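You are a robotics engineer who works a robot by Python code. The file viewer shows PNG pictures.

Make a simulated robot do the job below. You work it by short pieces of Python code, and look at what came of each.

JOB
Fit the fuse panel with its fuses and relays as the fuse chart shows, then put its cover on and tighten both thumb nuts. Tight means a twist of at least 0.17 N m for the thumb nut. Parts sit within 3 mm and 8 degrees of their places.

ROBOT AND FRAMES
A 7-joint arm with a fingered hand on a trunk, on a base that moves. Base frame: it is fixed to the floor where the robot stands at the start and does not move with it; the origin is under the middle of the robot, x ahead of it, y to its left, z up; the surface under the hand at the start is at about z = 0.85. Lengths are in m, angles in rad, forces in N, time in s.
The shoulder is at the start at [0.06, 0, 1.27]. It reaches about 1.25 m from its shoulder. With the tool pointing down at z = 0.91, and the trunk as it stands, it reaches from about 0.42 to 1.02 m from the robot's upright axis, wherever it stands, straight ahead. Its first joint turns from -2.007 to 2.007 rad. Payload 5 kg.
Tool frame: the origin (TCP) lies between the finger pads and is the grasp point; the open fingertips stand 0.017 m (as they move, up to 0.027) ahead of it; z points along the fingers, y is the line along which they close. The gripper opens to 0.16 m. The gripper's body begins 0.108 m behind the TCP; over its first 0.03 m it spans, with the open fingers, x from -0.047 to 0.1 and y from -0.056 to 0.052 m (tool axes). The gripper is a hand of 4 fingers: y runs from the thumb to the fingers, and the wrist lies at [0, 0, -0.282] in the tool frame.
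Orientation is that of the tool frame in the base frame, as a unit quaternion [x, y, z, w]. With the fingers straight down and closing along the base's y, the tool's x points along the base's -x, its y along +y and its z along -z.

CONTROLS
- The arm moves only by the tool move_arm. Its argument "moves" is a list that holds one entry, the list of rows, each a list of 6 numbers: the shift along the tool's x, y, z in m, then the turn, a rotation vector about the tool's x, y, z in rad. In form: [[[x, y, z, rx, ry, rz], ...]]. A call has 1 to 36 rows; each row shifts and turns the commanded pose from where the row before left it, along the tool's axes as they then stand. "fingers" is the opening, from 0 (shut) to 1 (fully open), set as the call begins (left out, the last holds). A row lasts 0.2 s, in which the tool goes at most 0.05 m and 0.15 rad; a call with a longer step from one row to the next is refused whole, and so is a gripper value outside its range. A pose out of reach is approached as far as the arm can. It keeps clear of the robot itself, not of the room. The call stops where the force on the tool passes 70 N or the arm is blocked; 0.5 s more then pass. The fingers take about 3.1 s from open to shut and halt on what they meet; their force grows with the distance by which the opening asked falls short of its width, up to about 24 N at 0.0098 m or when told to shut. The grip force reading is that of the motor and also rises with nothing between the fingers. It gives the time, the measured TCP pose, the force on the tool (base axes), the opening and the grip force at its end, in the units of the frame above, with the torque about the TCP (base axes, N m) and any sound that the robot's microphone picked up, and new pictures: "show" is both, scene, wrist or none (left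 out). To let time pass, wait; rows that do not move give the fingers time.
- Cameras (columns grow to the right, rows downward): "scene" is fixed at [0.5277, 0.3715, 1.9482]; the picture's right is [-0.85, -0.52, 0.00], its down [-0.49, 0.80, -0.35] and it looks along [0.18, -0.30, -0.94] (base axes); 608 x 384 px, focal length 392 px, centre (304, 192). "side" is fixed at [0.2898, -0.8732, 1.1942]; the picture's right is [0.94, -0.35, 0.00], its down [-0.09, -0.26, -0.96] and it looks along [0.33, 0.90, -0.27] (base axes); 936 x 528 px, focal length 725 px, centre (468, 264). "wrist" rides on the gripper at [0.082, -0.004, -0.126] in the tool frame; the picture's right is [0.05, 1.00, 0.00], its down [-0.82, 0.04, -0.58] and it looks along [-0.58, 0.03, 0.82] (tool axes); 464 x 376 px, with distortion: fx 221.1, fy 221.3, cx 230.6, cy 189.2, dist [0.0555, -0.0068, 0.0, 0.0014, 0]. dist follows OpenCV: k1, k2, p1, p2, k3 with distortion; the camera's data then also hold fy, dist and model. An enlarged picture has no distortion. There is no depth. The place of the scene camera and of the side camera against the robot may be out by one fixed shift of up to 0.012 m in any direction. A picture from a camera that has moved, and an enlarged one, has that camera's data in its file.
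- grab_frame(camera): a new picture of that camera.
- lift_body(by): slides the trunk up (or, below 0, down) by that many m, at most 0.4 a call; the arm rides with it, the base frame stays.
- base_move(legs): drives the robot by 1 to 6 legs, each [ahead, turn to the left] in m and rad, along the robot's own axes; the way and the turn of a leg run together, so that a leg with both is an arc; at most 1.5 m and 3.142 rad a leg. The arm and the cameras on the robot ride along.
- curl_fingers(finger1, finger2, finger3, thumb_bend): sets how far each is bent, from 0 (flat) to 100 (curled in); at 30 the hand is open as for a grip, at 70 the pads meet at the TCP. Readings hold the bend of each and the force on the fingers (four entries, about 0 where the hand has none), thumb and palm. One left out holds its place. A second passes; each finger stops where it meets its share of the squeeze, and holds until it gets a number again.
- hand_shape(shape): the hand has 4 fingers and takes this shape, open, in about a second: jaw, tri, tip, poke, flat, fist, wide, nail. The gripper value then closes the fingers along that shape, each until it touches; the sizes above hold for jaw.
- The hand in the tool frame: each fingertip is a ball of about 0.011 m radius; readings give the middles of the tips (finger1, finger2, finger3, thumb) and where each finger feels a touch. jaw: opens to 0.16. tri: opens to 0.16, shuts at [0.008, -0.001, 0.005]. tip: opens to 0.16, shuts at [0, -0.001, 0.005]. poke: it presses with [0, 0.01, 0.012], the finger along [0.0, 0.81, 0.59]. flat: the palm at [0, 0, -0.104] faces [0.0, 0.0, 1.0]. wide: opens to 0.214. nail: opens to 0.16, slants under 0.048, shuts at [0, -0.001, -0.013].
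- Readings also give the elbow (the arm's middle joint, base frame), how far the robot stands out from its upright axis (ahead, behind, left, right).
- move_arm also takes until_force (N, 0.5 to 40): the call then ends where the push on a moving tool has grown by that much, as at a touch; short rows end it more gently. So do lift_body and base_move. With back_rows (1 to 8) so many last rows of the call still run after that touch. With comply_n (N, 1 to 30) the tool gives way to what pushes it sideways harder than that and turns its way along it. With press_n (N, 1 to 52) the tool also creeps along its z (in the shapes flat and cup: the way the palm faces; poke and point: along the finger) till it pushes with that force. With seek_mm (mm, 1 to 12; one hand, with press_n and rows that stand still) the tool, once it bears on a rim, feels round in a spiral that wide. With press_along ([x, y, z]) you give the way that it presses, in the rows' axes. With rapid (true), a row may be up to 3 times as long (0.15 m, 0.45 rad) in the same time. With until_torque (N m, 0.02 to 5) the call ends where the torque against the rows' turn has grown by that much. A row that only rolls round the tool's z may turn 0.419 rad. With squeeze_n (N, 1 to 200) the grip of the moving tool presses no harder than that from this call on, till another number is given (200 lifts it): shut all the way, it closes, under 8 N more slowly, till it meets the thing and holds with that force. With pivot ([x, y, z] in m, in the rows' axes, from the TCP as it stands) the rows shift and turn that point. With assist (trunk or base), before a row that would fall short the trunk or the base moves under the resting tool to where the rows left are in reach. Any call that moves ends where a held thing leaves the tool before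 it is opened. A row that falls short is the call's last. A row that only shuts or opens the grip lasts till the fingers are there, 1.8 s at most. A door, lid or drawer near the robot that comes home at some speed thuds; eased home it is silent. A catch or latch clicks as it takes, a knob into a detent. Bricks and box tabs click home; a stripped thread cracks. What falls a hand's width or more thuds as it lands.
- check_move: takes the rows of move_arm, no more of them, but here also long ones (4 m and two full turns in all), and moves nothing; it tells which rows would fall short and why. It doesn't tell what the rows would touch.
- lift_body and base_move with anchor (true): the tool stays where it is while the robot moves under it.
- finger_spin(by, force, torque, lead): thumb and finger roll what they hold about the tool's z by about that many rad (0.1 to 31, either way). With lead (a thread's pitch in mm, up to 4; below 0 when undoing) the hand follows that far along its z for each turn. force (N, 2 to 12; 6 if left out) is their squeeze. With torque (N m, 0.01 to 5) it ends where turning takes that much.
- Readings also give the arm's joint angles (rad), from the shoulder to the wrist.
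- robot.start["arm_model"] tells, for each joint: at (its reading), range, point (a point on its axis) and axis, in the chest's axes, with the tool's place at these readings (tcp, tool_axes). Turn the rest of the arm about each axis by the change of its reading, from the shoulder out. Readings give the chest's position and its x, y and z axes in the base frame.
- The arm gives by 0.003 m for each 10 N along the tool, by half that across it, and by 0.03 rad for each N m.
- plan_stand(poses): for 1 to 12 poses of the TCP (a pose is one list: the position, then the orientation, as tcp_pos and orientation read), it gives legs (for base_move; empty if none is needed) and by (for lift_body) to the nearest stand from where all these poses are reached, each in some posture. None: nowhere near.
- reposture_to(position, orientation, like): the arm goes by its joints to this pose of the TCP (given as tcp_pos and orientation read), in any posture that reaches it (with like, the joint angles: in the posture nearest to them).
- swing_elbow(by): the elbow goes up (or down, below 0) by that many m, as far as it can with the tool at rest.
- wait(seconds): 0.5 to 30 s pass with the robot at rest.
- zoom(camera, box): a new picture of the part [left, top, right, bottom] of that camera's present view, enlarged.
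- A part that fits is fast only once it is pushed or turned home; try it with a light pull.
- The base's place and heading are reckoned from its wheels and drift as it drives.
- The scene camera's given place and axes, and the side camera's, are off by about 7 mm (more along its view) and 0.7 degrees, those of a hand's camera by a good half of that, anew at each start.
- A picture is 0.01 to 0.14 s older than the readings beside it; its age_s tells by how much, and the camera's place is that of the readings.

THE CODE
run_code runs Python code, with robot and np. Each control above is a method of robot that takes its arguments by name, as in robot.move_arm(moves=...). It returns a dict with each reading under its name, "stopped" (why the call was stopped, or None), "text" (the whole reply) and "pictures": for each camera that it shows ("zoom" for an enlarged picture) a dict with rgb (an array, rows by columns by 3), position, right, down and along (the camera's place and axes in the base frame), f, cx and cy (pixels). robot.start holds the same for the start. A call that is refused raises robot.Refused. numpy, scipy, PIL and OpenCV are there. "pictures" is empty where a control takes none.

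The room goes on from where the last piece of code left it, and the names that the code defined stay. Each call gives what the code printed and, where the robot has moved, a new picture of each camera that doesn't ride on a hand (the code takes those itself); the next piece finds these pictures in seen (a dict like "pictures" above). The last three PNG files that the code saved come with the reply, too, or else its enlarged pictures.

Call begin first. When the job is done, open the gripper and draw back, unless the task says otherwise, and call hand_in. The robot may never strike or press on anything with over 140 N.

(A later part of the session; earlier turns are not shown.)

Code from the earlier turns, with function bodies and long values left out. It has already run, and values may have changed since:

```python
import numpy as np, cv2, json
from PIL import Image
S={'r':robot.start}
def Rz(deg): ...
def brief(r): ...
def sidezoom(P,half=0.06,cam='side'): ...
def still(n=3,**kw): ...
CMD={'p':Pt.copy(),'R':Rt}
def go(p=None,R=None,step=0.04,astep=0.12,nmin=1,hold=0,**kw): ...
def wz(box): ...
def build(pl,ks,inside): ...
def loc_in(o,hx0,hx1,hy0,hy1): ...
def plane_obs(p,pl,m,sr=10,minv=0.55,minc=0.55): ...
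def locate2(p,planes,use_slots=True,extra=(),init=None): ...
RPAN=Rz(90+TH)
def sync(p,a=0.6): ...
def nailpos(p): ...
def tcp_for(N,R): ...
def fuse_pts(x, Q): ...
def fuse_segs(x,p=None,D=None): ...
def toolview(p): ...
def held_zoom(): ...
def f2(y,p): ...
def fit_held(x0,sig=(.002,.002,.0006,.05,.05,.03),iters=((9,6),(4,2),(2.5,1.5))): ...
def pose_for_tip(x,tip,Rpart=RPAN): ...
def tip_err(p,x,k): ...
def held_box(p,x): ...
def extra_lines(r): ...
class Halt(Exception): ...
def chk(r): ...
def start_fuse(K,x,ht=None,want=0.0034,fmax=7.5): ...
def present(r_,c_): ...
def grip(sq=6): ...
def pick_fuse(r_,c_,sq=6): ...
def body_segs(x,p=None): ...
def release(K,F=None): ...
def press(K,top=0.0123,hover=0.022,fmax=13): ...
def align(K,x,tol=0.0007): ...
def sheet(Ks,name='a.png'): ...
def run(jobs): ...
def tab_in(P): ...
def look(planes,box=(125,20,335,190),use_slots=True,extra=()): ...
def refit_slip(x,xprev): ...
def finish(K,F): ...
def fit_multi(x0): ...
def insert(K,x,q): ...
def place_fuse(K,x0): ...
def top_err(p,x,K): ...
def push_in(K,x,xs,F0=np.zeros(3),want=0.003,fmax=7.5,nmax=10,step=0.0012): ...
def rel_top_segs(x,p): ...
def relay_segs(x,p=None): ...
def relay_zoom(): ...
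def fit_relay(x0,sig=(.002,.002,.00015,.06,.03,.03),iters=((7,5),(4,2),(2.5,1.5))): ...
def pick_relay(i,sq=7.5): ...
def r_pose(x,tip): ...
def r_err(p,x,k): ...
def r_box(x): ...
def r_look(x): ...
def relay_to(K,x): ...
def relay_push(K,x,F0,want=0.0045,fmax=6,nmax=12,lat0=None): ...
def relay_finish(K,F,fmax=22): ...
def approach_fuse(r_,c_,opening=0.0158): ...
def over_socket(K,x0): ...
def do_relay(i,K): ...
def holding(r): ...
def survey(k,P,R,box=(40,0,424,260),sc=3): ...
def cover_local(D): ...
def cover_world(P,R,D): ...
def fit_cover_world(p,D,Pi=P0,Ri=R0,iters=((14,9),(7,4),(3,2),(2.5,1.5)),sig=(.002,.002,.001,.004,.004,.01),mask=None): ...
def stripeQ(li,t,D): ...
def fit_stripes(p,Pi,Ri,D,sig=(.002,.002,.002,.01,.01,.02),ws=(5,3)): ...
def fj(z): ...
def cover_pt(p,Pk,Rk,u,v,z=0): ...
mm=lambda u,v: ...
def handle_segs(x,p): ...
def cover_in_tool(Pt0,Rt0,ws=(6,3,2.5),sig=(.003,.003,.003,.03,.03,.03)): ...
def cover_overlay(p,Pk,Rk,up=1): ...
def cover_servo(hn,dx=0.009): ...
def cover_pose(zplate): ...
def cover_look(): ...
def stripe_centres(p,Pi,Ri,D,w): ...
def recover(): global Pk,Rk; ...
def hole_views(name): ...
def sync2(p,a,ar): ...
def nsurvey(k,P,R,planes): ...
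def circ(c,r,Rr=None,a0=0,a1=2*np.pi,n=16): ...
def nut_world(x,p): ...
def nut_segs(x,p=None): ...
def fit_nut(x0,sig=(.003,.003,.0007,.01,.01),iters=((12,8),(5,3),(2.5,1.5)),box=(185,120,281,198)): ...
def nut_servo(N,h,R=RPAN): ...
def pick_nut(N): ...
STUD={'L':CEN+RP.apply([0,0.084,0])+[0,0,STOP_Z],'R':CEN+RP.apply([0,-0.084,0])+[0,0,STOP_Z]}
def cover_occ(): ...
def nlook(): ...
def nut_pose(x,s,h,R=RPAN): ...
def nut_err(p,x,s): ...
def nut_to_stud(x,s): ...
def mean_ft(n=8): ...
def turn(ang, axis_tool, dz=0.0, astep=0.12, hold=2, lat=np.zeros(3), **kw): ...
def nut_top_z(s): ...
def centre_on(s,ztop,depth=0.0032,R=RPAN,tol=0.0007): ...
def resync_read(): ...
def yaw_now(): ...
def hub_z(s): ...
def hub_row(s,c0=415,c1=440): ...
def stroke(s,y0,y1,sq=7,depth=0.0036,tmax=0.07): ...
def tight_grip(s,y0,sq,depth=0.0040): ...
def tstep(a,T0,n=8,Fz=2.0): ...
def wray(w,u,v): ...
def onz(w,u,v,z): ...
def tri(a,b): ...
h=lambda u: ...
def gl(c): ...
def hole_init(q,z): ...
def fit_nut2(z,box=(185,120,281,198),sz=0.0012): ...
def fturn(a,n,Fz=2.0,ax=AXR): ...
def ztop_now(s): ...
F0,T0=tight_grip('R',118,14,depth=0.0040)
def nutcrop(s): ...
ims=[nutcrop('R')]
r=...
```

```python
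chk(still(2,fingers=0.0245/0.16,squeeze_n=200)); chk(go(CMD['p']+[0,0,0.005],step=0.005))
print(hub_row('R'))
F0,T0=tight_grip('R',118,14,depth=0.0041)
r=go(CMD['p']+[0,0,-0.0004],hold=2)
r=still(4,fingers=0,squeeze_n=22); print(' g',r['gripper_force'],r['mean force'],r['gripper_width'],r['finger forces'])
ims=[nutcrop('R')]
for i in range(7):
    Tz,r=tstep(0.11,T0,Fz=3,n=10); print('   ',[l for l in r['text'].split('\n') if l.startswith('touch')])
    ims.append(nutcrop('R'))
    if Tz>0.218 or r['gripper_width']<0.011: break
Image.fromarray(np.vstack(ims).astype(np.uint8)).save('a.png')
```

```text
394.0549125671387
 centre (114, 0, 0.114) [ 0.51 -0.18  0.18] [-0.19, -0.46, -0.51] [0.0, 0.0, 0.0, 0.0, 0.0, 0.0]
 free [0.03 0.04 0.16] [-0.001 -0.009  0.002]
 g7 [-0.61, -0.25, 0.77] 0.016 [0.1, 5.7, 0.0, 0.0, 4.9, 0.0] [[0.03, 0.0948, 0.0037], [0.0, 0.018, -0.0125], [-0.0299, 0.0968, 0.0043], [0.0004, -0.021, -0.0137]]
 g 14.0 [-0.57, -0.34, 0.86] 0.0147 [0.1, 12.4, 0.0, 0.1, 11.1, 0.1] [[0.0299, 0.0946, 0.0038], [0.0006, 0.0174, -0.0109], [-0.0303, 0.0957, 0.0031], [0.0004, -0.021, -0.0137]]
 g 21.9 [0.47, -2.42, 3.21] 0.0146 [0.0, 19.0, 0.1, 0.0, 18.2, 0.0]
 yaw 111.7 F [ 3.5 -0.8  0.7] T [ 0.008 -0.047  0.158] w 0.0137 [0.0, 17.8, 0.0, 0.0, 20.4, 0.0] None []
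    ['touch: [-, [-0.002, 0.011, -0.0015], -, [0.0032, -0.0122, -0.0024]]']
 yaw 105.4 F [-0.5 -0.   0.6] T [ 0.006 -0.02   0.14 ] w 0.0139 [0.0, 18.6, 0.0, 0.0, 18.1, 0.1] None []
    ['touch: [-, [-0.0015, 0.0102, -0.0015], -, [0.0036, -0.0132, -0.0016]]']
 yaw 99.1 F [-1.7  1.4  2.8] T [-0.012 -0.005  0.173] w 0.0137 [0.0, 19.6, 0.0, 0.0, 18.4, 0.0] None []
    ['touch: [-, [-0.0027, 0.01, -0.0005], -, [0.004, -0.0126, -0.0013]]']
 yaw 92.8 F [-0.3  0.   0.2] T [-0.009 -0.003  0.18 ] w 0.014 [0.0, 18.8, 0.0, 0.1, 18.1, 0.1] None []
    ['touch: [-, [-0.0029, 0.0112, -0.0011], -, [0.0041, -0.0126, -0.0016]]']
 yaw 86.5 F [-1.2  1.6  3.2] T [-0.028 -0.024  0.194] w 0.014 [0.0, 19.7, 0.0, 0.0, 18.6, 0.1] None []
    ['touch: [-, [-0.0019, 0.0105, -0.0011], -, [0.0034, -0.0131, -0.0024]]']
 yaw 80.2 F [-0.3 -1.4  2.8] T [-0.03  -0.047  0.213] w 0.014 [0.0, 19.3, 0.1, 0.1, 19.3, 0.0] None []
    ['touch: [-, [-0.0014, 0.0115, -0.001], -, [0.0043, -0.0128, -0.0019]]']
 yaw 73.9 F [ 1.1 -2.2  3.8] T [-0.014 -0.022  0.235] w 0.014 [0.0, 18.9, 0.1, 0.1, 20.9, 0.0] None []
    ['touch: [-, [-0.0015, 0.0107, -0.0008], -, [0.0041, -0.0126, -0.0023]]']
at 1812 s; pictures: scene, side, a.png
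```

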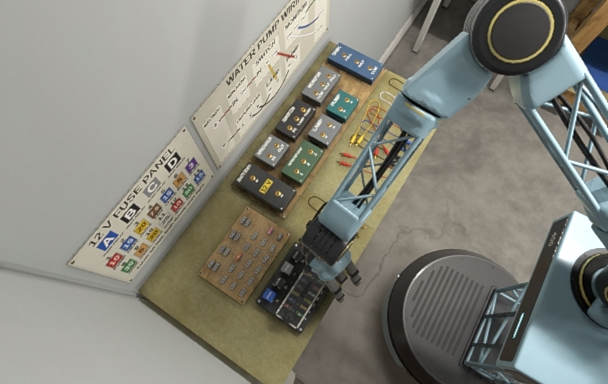

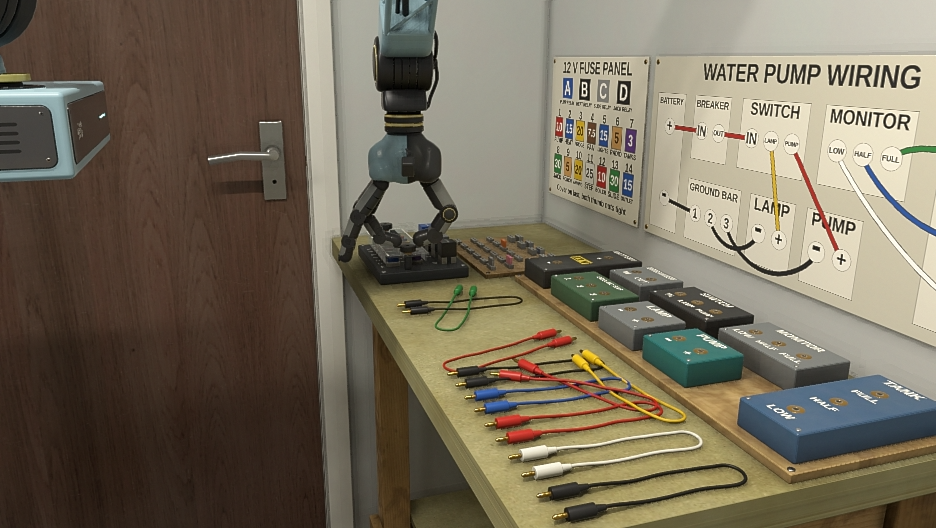

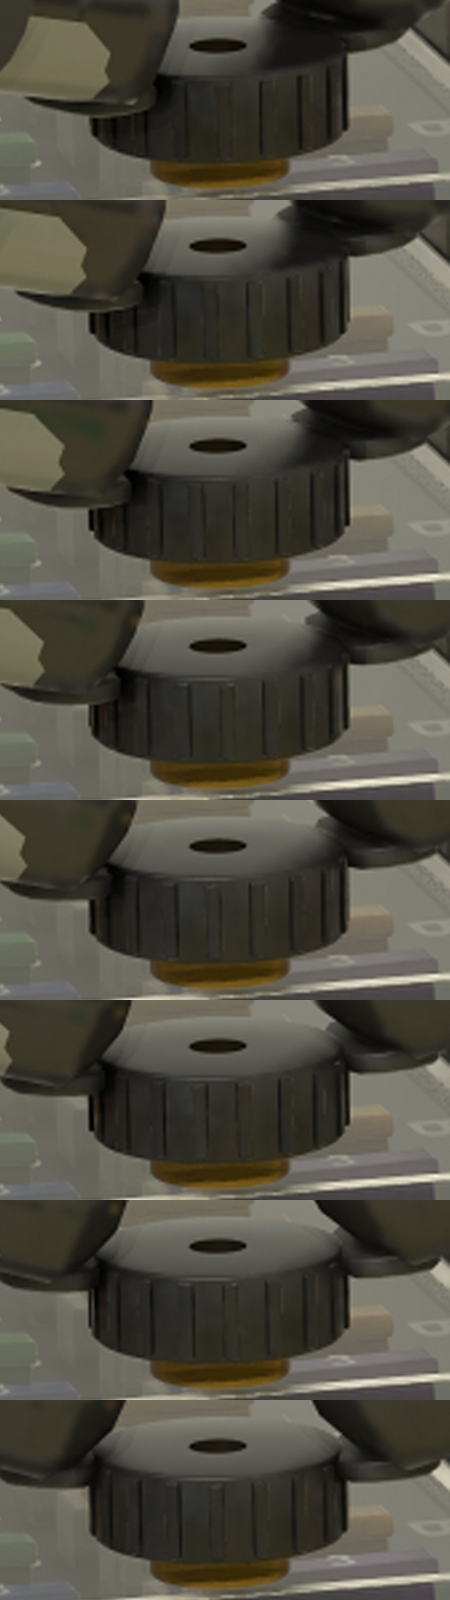

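```python
chk(still(2,fingers=0.0245/0.16,squeeze_n=200)); chk(go(CMD['p']+[0,0,0.006],step=0.006))
a=nutcrop('R'); print('R',hub_row('R'))
chk(go(np.r_[CMD['p'][:2],0.96],step=0.02))
chk(go(np.r_[STUD['L'][:2],0.96],Rz(110),step=0.03,hold=1)); chk(go(np.r_[STUD['L'][:2],0.925],Rz(110),step=0.015,hold=2))
print('L',hub_row('L'))
F0,T0=tight_grip('L',110,14,depth=0.0042)
r=go(CMD['p']+[0,0,-0.0004],hold=2)
r=still(4,fingers=0,squeeze_n=22); print(' g',r['gripper_force'],r['mean force'],r['gripper_width'],r['finger forces'])
ims=[a,nutcrop('L')]
for i in range(4):
    Tz,r=tstep(0.045,T0,Fz=3,n=10); ims.append(nutcrop('L'))
    if Tz>0.2 or r['gripper_width']<0.011: break
chk(still(2,fingers=0.0245/0.16,squeeze_n=200)); chk(go(CMD['p']+[0,0,0.006],step=0.006)); ims.append(nutcrop('L')); print('L',hub_row('L'))
Image.fromarray(np.vstack(ims).astype(np.uint8)).save('a.png')
```

```text
R 394.646797567606
L 381.28654569387436
 centre (13, 0, 0.123) [ 0.72  0.01 -0.72] [0.04, 0.03, 0.31] [0.1, 0.0, 0.0, 0.1, 0.0, 0.0]
 centre (13, 0, 0.124) [ 0.03 -0.06  0.95] [-0.26, 0.11, 0.36] [0.0, 0.0, 0.1, 0.0, 0.1, 0.0]
 centre (13, 0, 0.092) [ 0.21 -0.7   0.43] [-0.38, -0.27, -0.06] [0.0, 0.0, 0.0, 0.0, 0.0, 0.0]
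 centre (13, 0, 0.095) [0.04 0.17 0.62] [-0.19, -0.23, 0.12] [0.0, 0.1, 0.0, 0.0, 0.0, 0.0]
 free [-0.19  0.14  0.02] [ 0.005  0.001 -0.003]
 g7 [-1.1, -0.45, -0.21] 0.0166 [0.0, 5.7, 0.0, 0.0, 4.6, 0.0] [[0.029, 0.0992, 0.0036], [0.0, 0.0181, -0.0124], [-0.0303, 0.0965, 0.0041], [-0.0004, -0.023, -0.0142]]
 g 13.9 [-0.99, -0.23, 0.55] 0.0152 [0.0, 12.1, 0.1, 0.1, 11.5, 0.0] [[0.0305, 0.0948, 0.0037], [0.0, 0.0181, -0.0124], [-0.0302, 0.0944, 0.0041], [-0.0004, -0.023, -0.0142]]
 g 22.0 [1.38, 0.88, 3.28] 0.0142 [0.0, 18.9, 0.0, 0.0, 20.0, 0.0]
 yaw 107.4 F [-0.4 -0.5  2.6] T [-0.02   0.002  0.064] w 0.014 [0.0, 18.5, 0.0, 0.1, 18.2, 0.1] None []
 yaw 104.8 F [1.6 0.7 5.4] T [ 0.002 -0.021  0.096] w 0.014 [0.0, 18.8, 0.0, 0.1, 20.6, 0.1] None []
 yaw 102.3 F [-0.1  0.   3.2] T [ 0.001 -0.035  0.171] w 0.0134 [0.0, 19.3, 0.0, 0.0, 19.1, 0.0] None []
 yaw 99.7 F [-1.7  1.5  3.4] T [-0.005 -0.025  0.218] w 0.0134 [0.1, 19.7, 0.1, 0.0, 18.6, 0.0] None []
L 381.34515649080276
at 1856 s; pictures: scene, side, a.png
```

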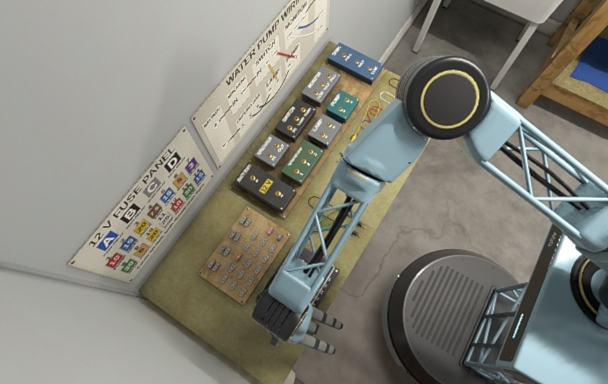

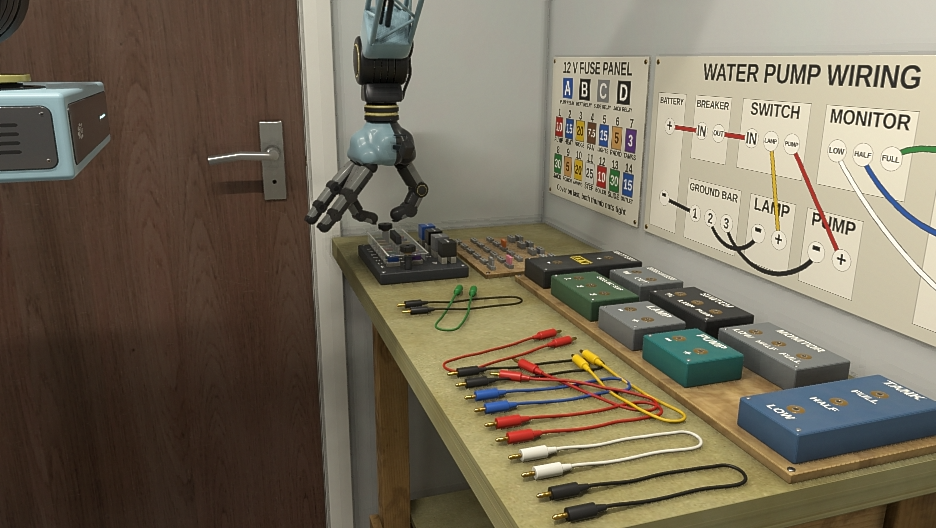

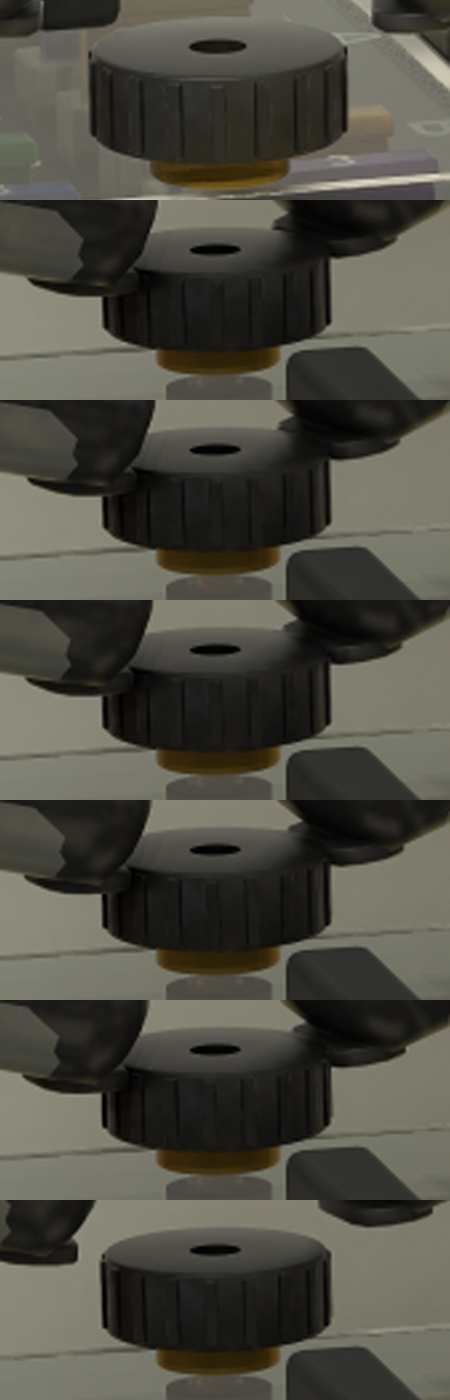

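```python
chk(go(np.r_[CMD['p'][:2],0.97],step=0.02))
r=chk(go([0.61,0.385,1.0],RPAN,step=0.03,hold=3,fingers=0.5))
r=still(6,show='wrist')
m=wz((120,20,340,198)); Image.fromarray(cv2.resize(m['rgb'],None,fx=2,fy=2,interpolation=cv2.INTER_CUBIC)).save('a.png')
r=chk(go([0.61,0.30,1.0],RPAN,step=0.03,hold=3))
m=wz((120,20,340,198)); Image.fromarray(cv2.resize(m['rgb'],None,fx=2,fy=2,interpolation=cv2.INTER_CUBIC)).save('b.png')
r=chk(go([0.58,0.29,1.10],RPAN,step=0.03,hold=3))
z1=np.asarray(sidezoom([0.67,0.29,0.885],0.18)['rgb']); z2=np.asarray(robot.zoom(camera='side',box=[450,50,770,230])['pictures']['zoom']['rgb'])
Image.fromarray(np.vstack([z1,z2]).astype(np.uint8)).save('c.png')
```

```text
at 1863 s; pictures: scene, side, a.png, b.png, c.png
```

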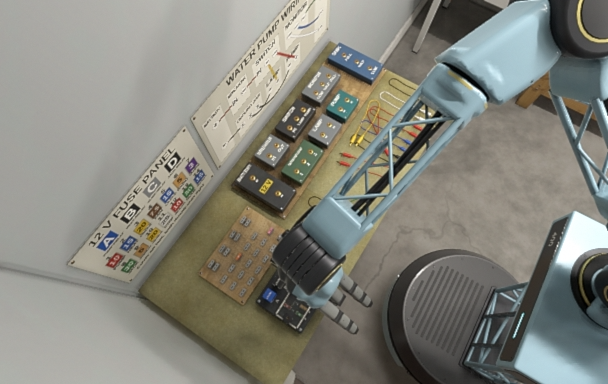

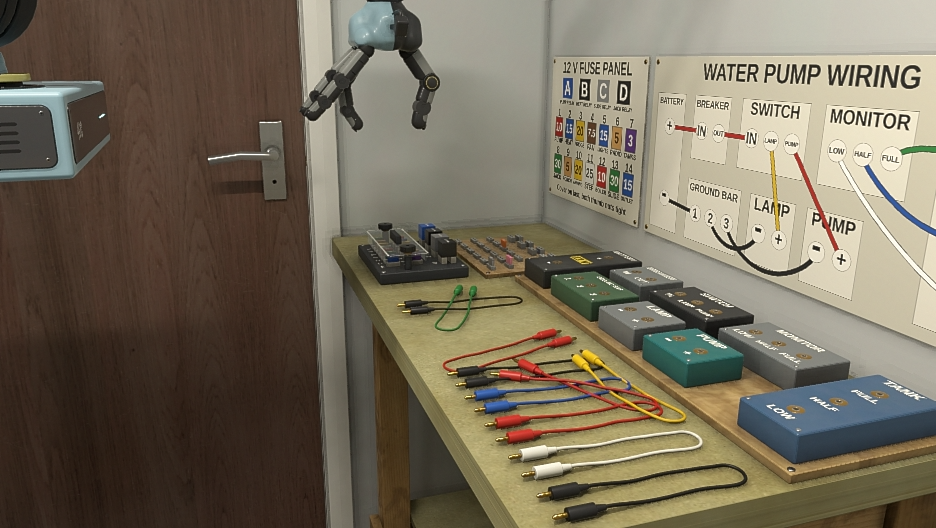

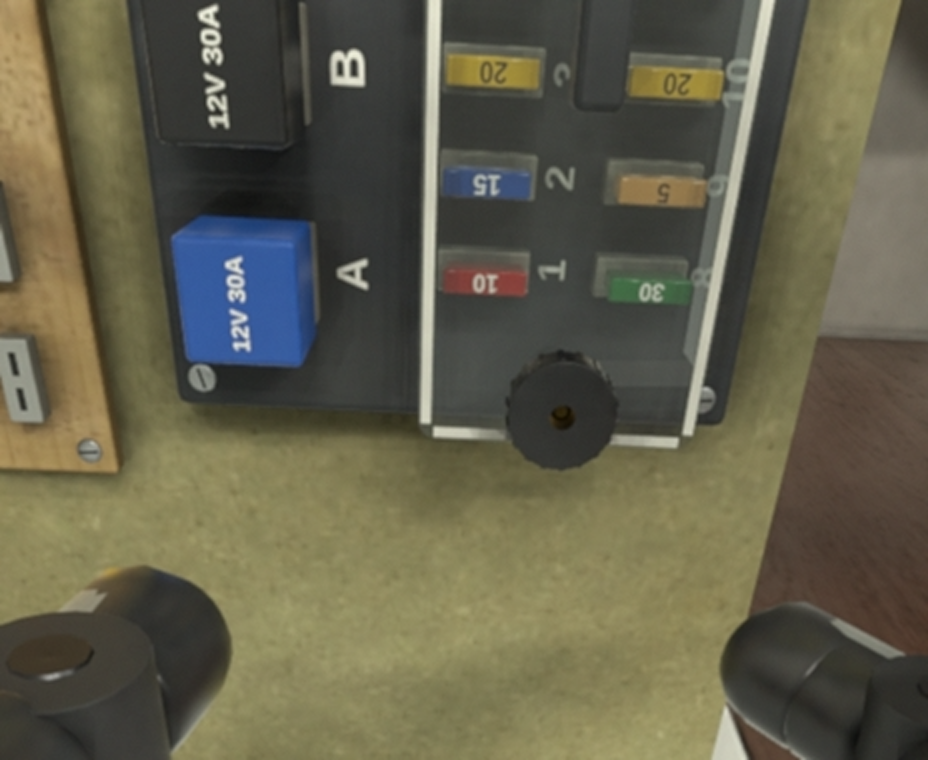

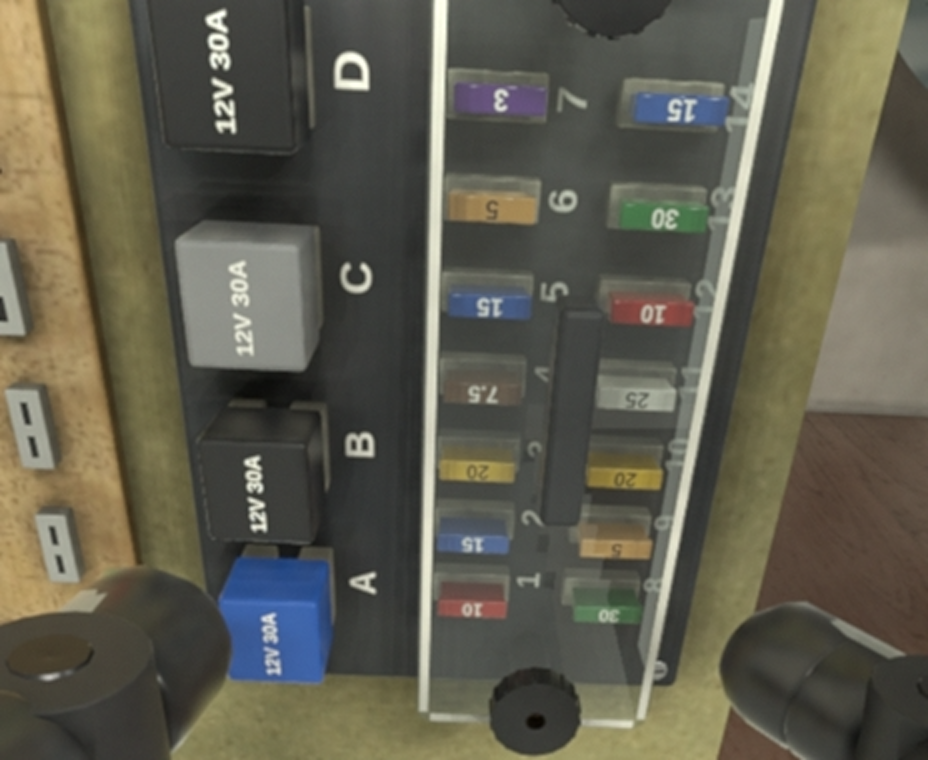

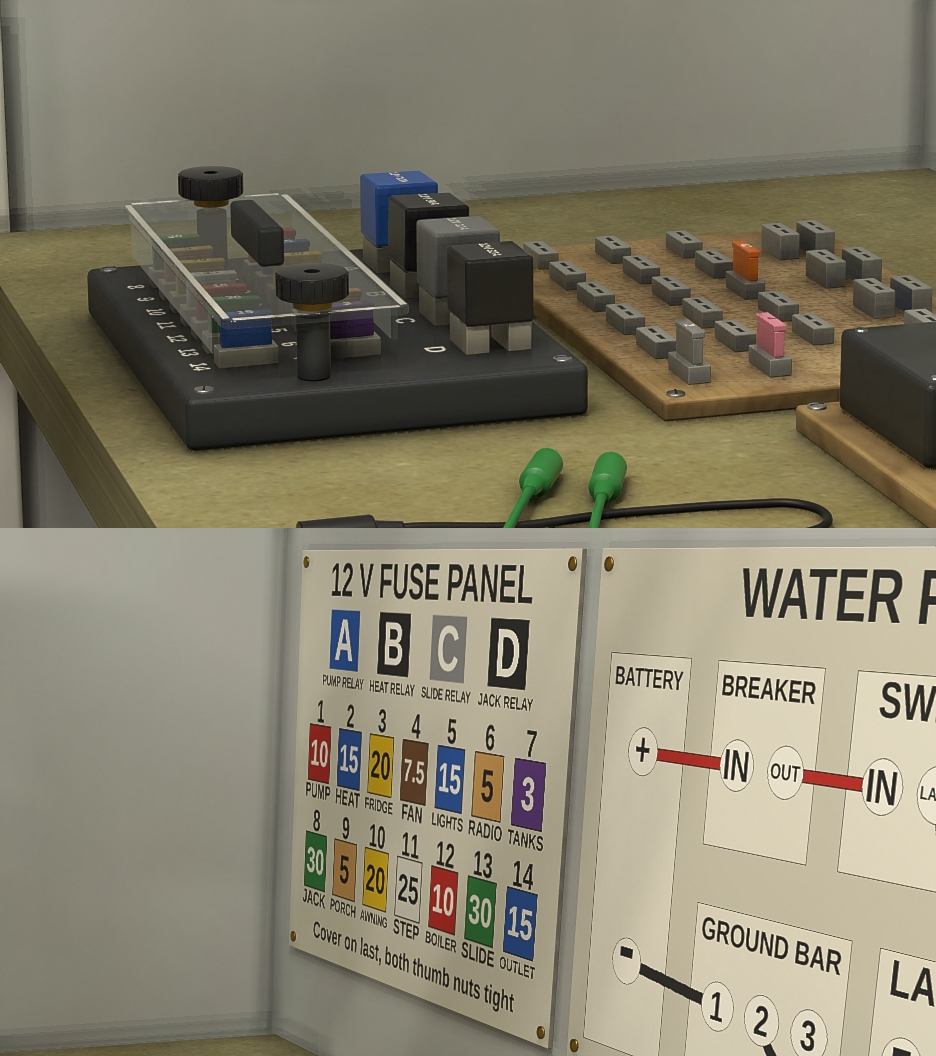

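```python
r=chk(go([0.52,0.15,1.16],RPAN,step=0.03,hold=3,fingers=1.0)); r=still(8); brief(r)
a=np.asarray(robot.start['pictures']['side']['rgb'])[200:528,320:936]; b=np.asarray(robot.grab_frame(camera='side')['pictures']['side']['rgb'])[200:528,320:936]
Image.fromarray(cv2.resize(np.vstack([a,b]).astype(np.uint8),None,fx=1.6,fy=1.6,interpolation=cv2.INTER_CUBIC)).save('a.png')
```

```text
t 1866.4 pos [0.5189, 0.1488, 1.1586] q [-0.694, 0.72, 0.002, 0.0] F [0.6, 0.6, -0.3] T [0.03, -0.01, -0.03] w 0.1594 gf 0.0 ff [0.0, 0.1, 0.0, 0.0, 0.0, 0.0] stop None
at 1866 s; pictures: scene, side, a.png
```

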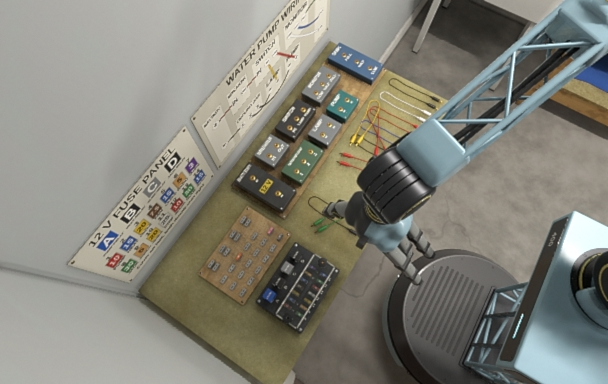

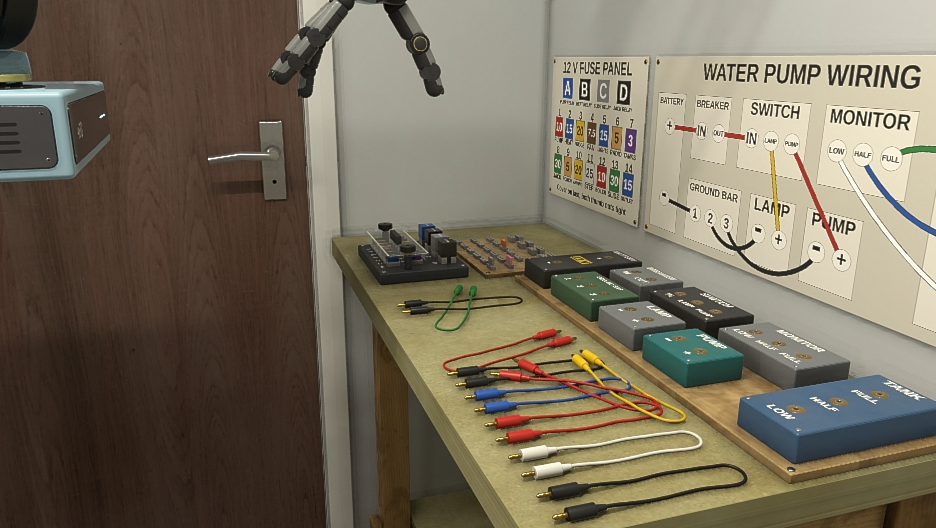

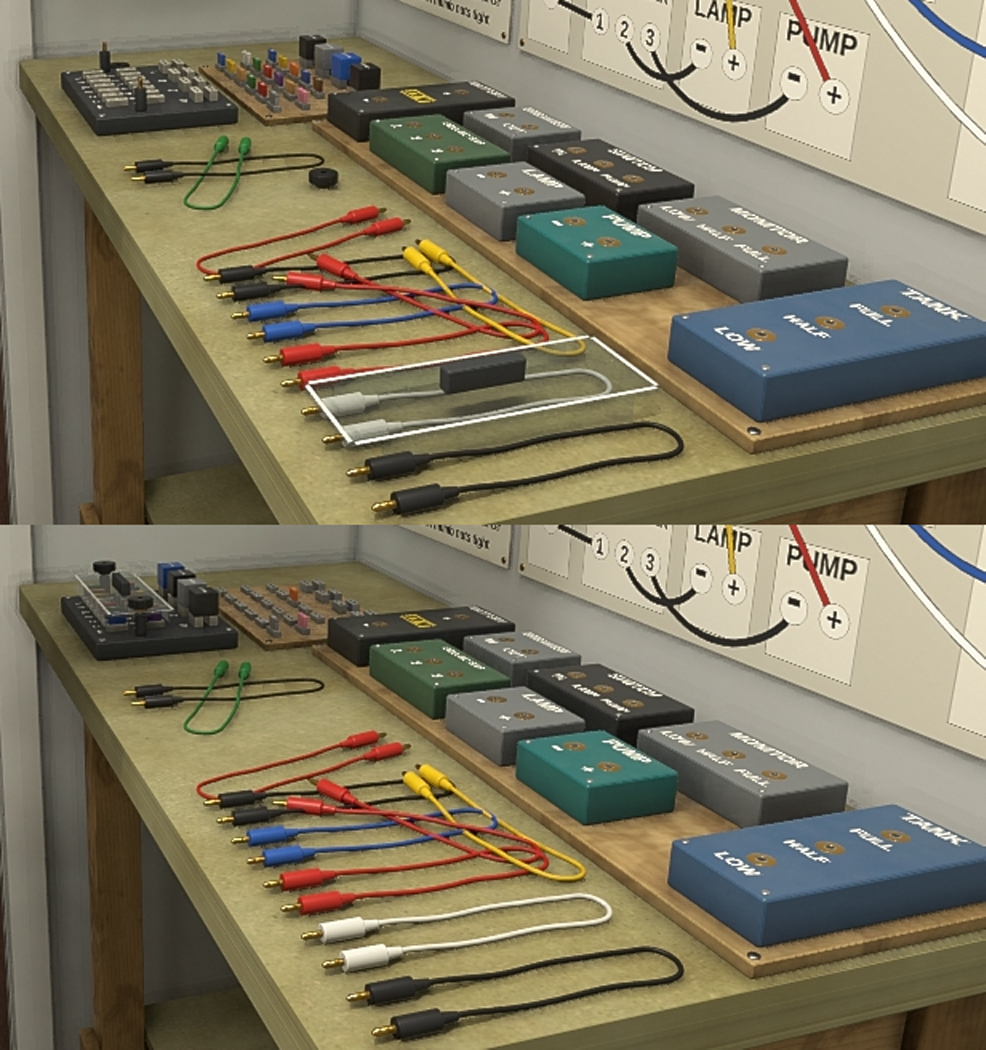

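Request:
hand_in()

```text
Handed in.
```

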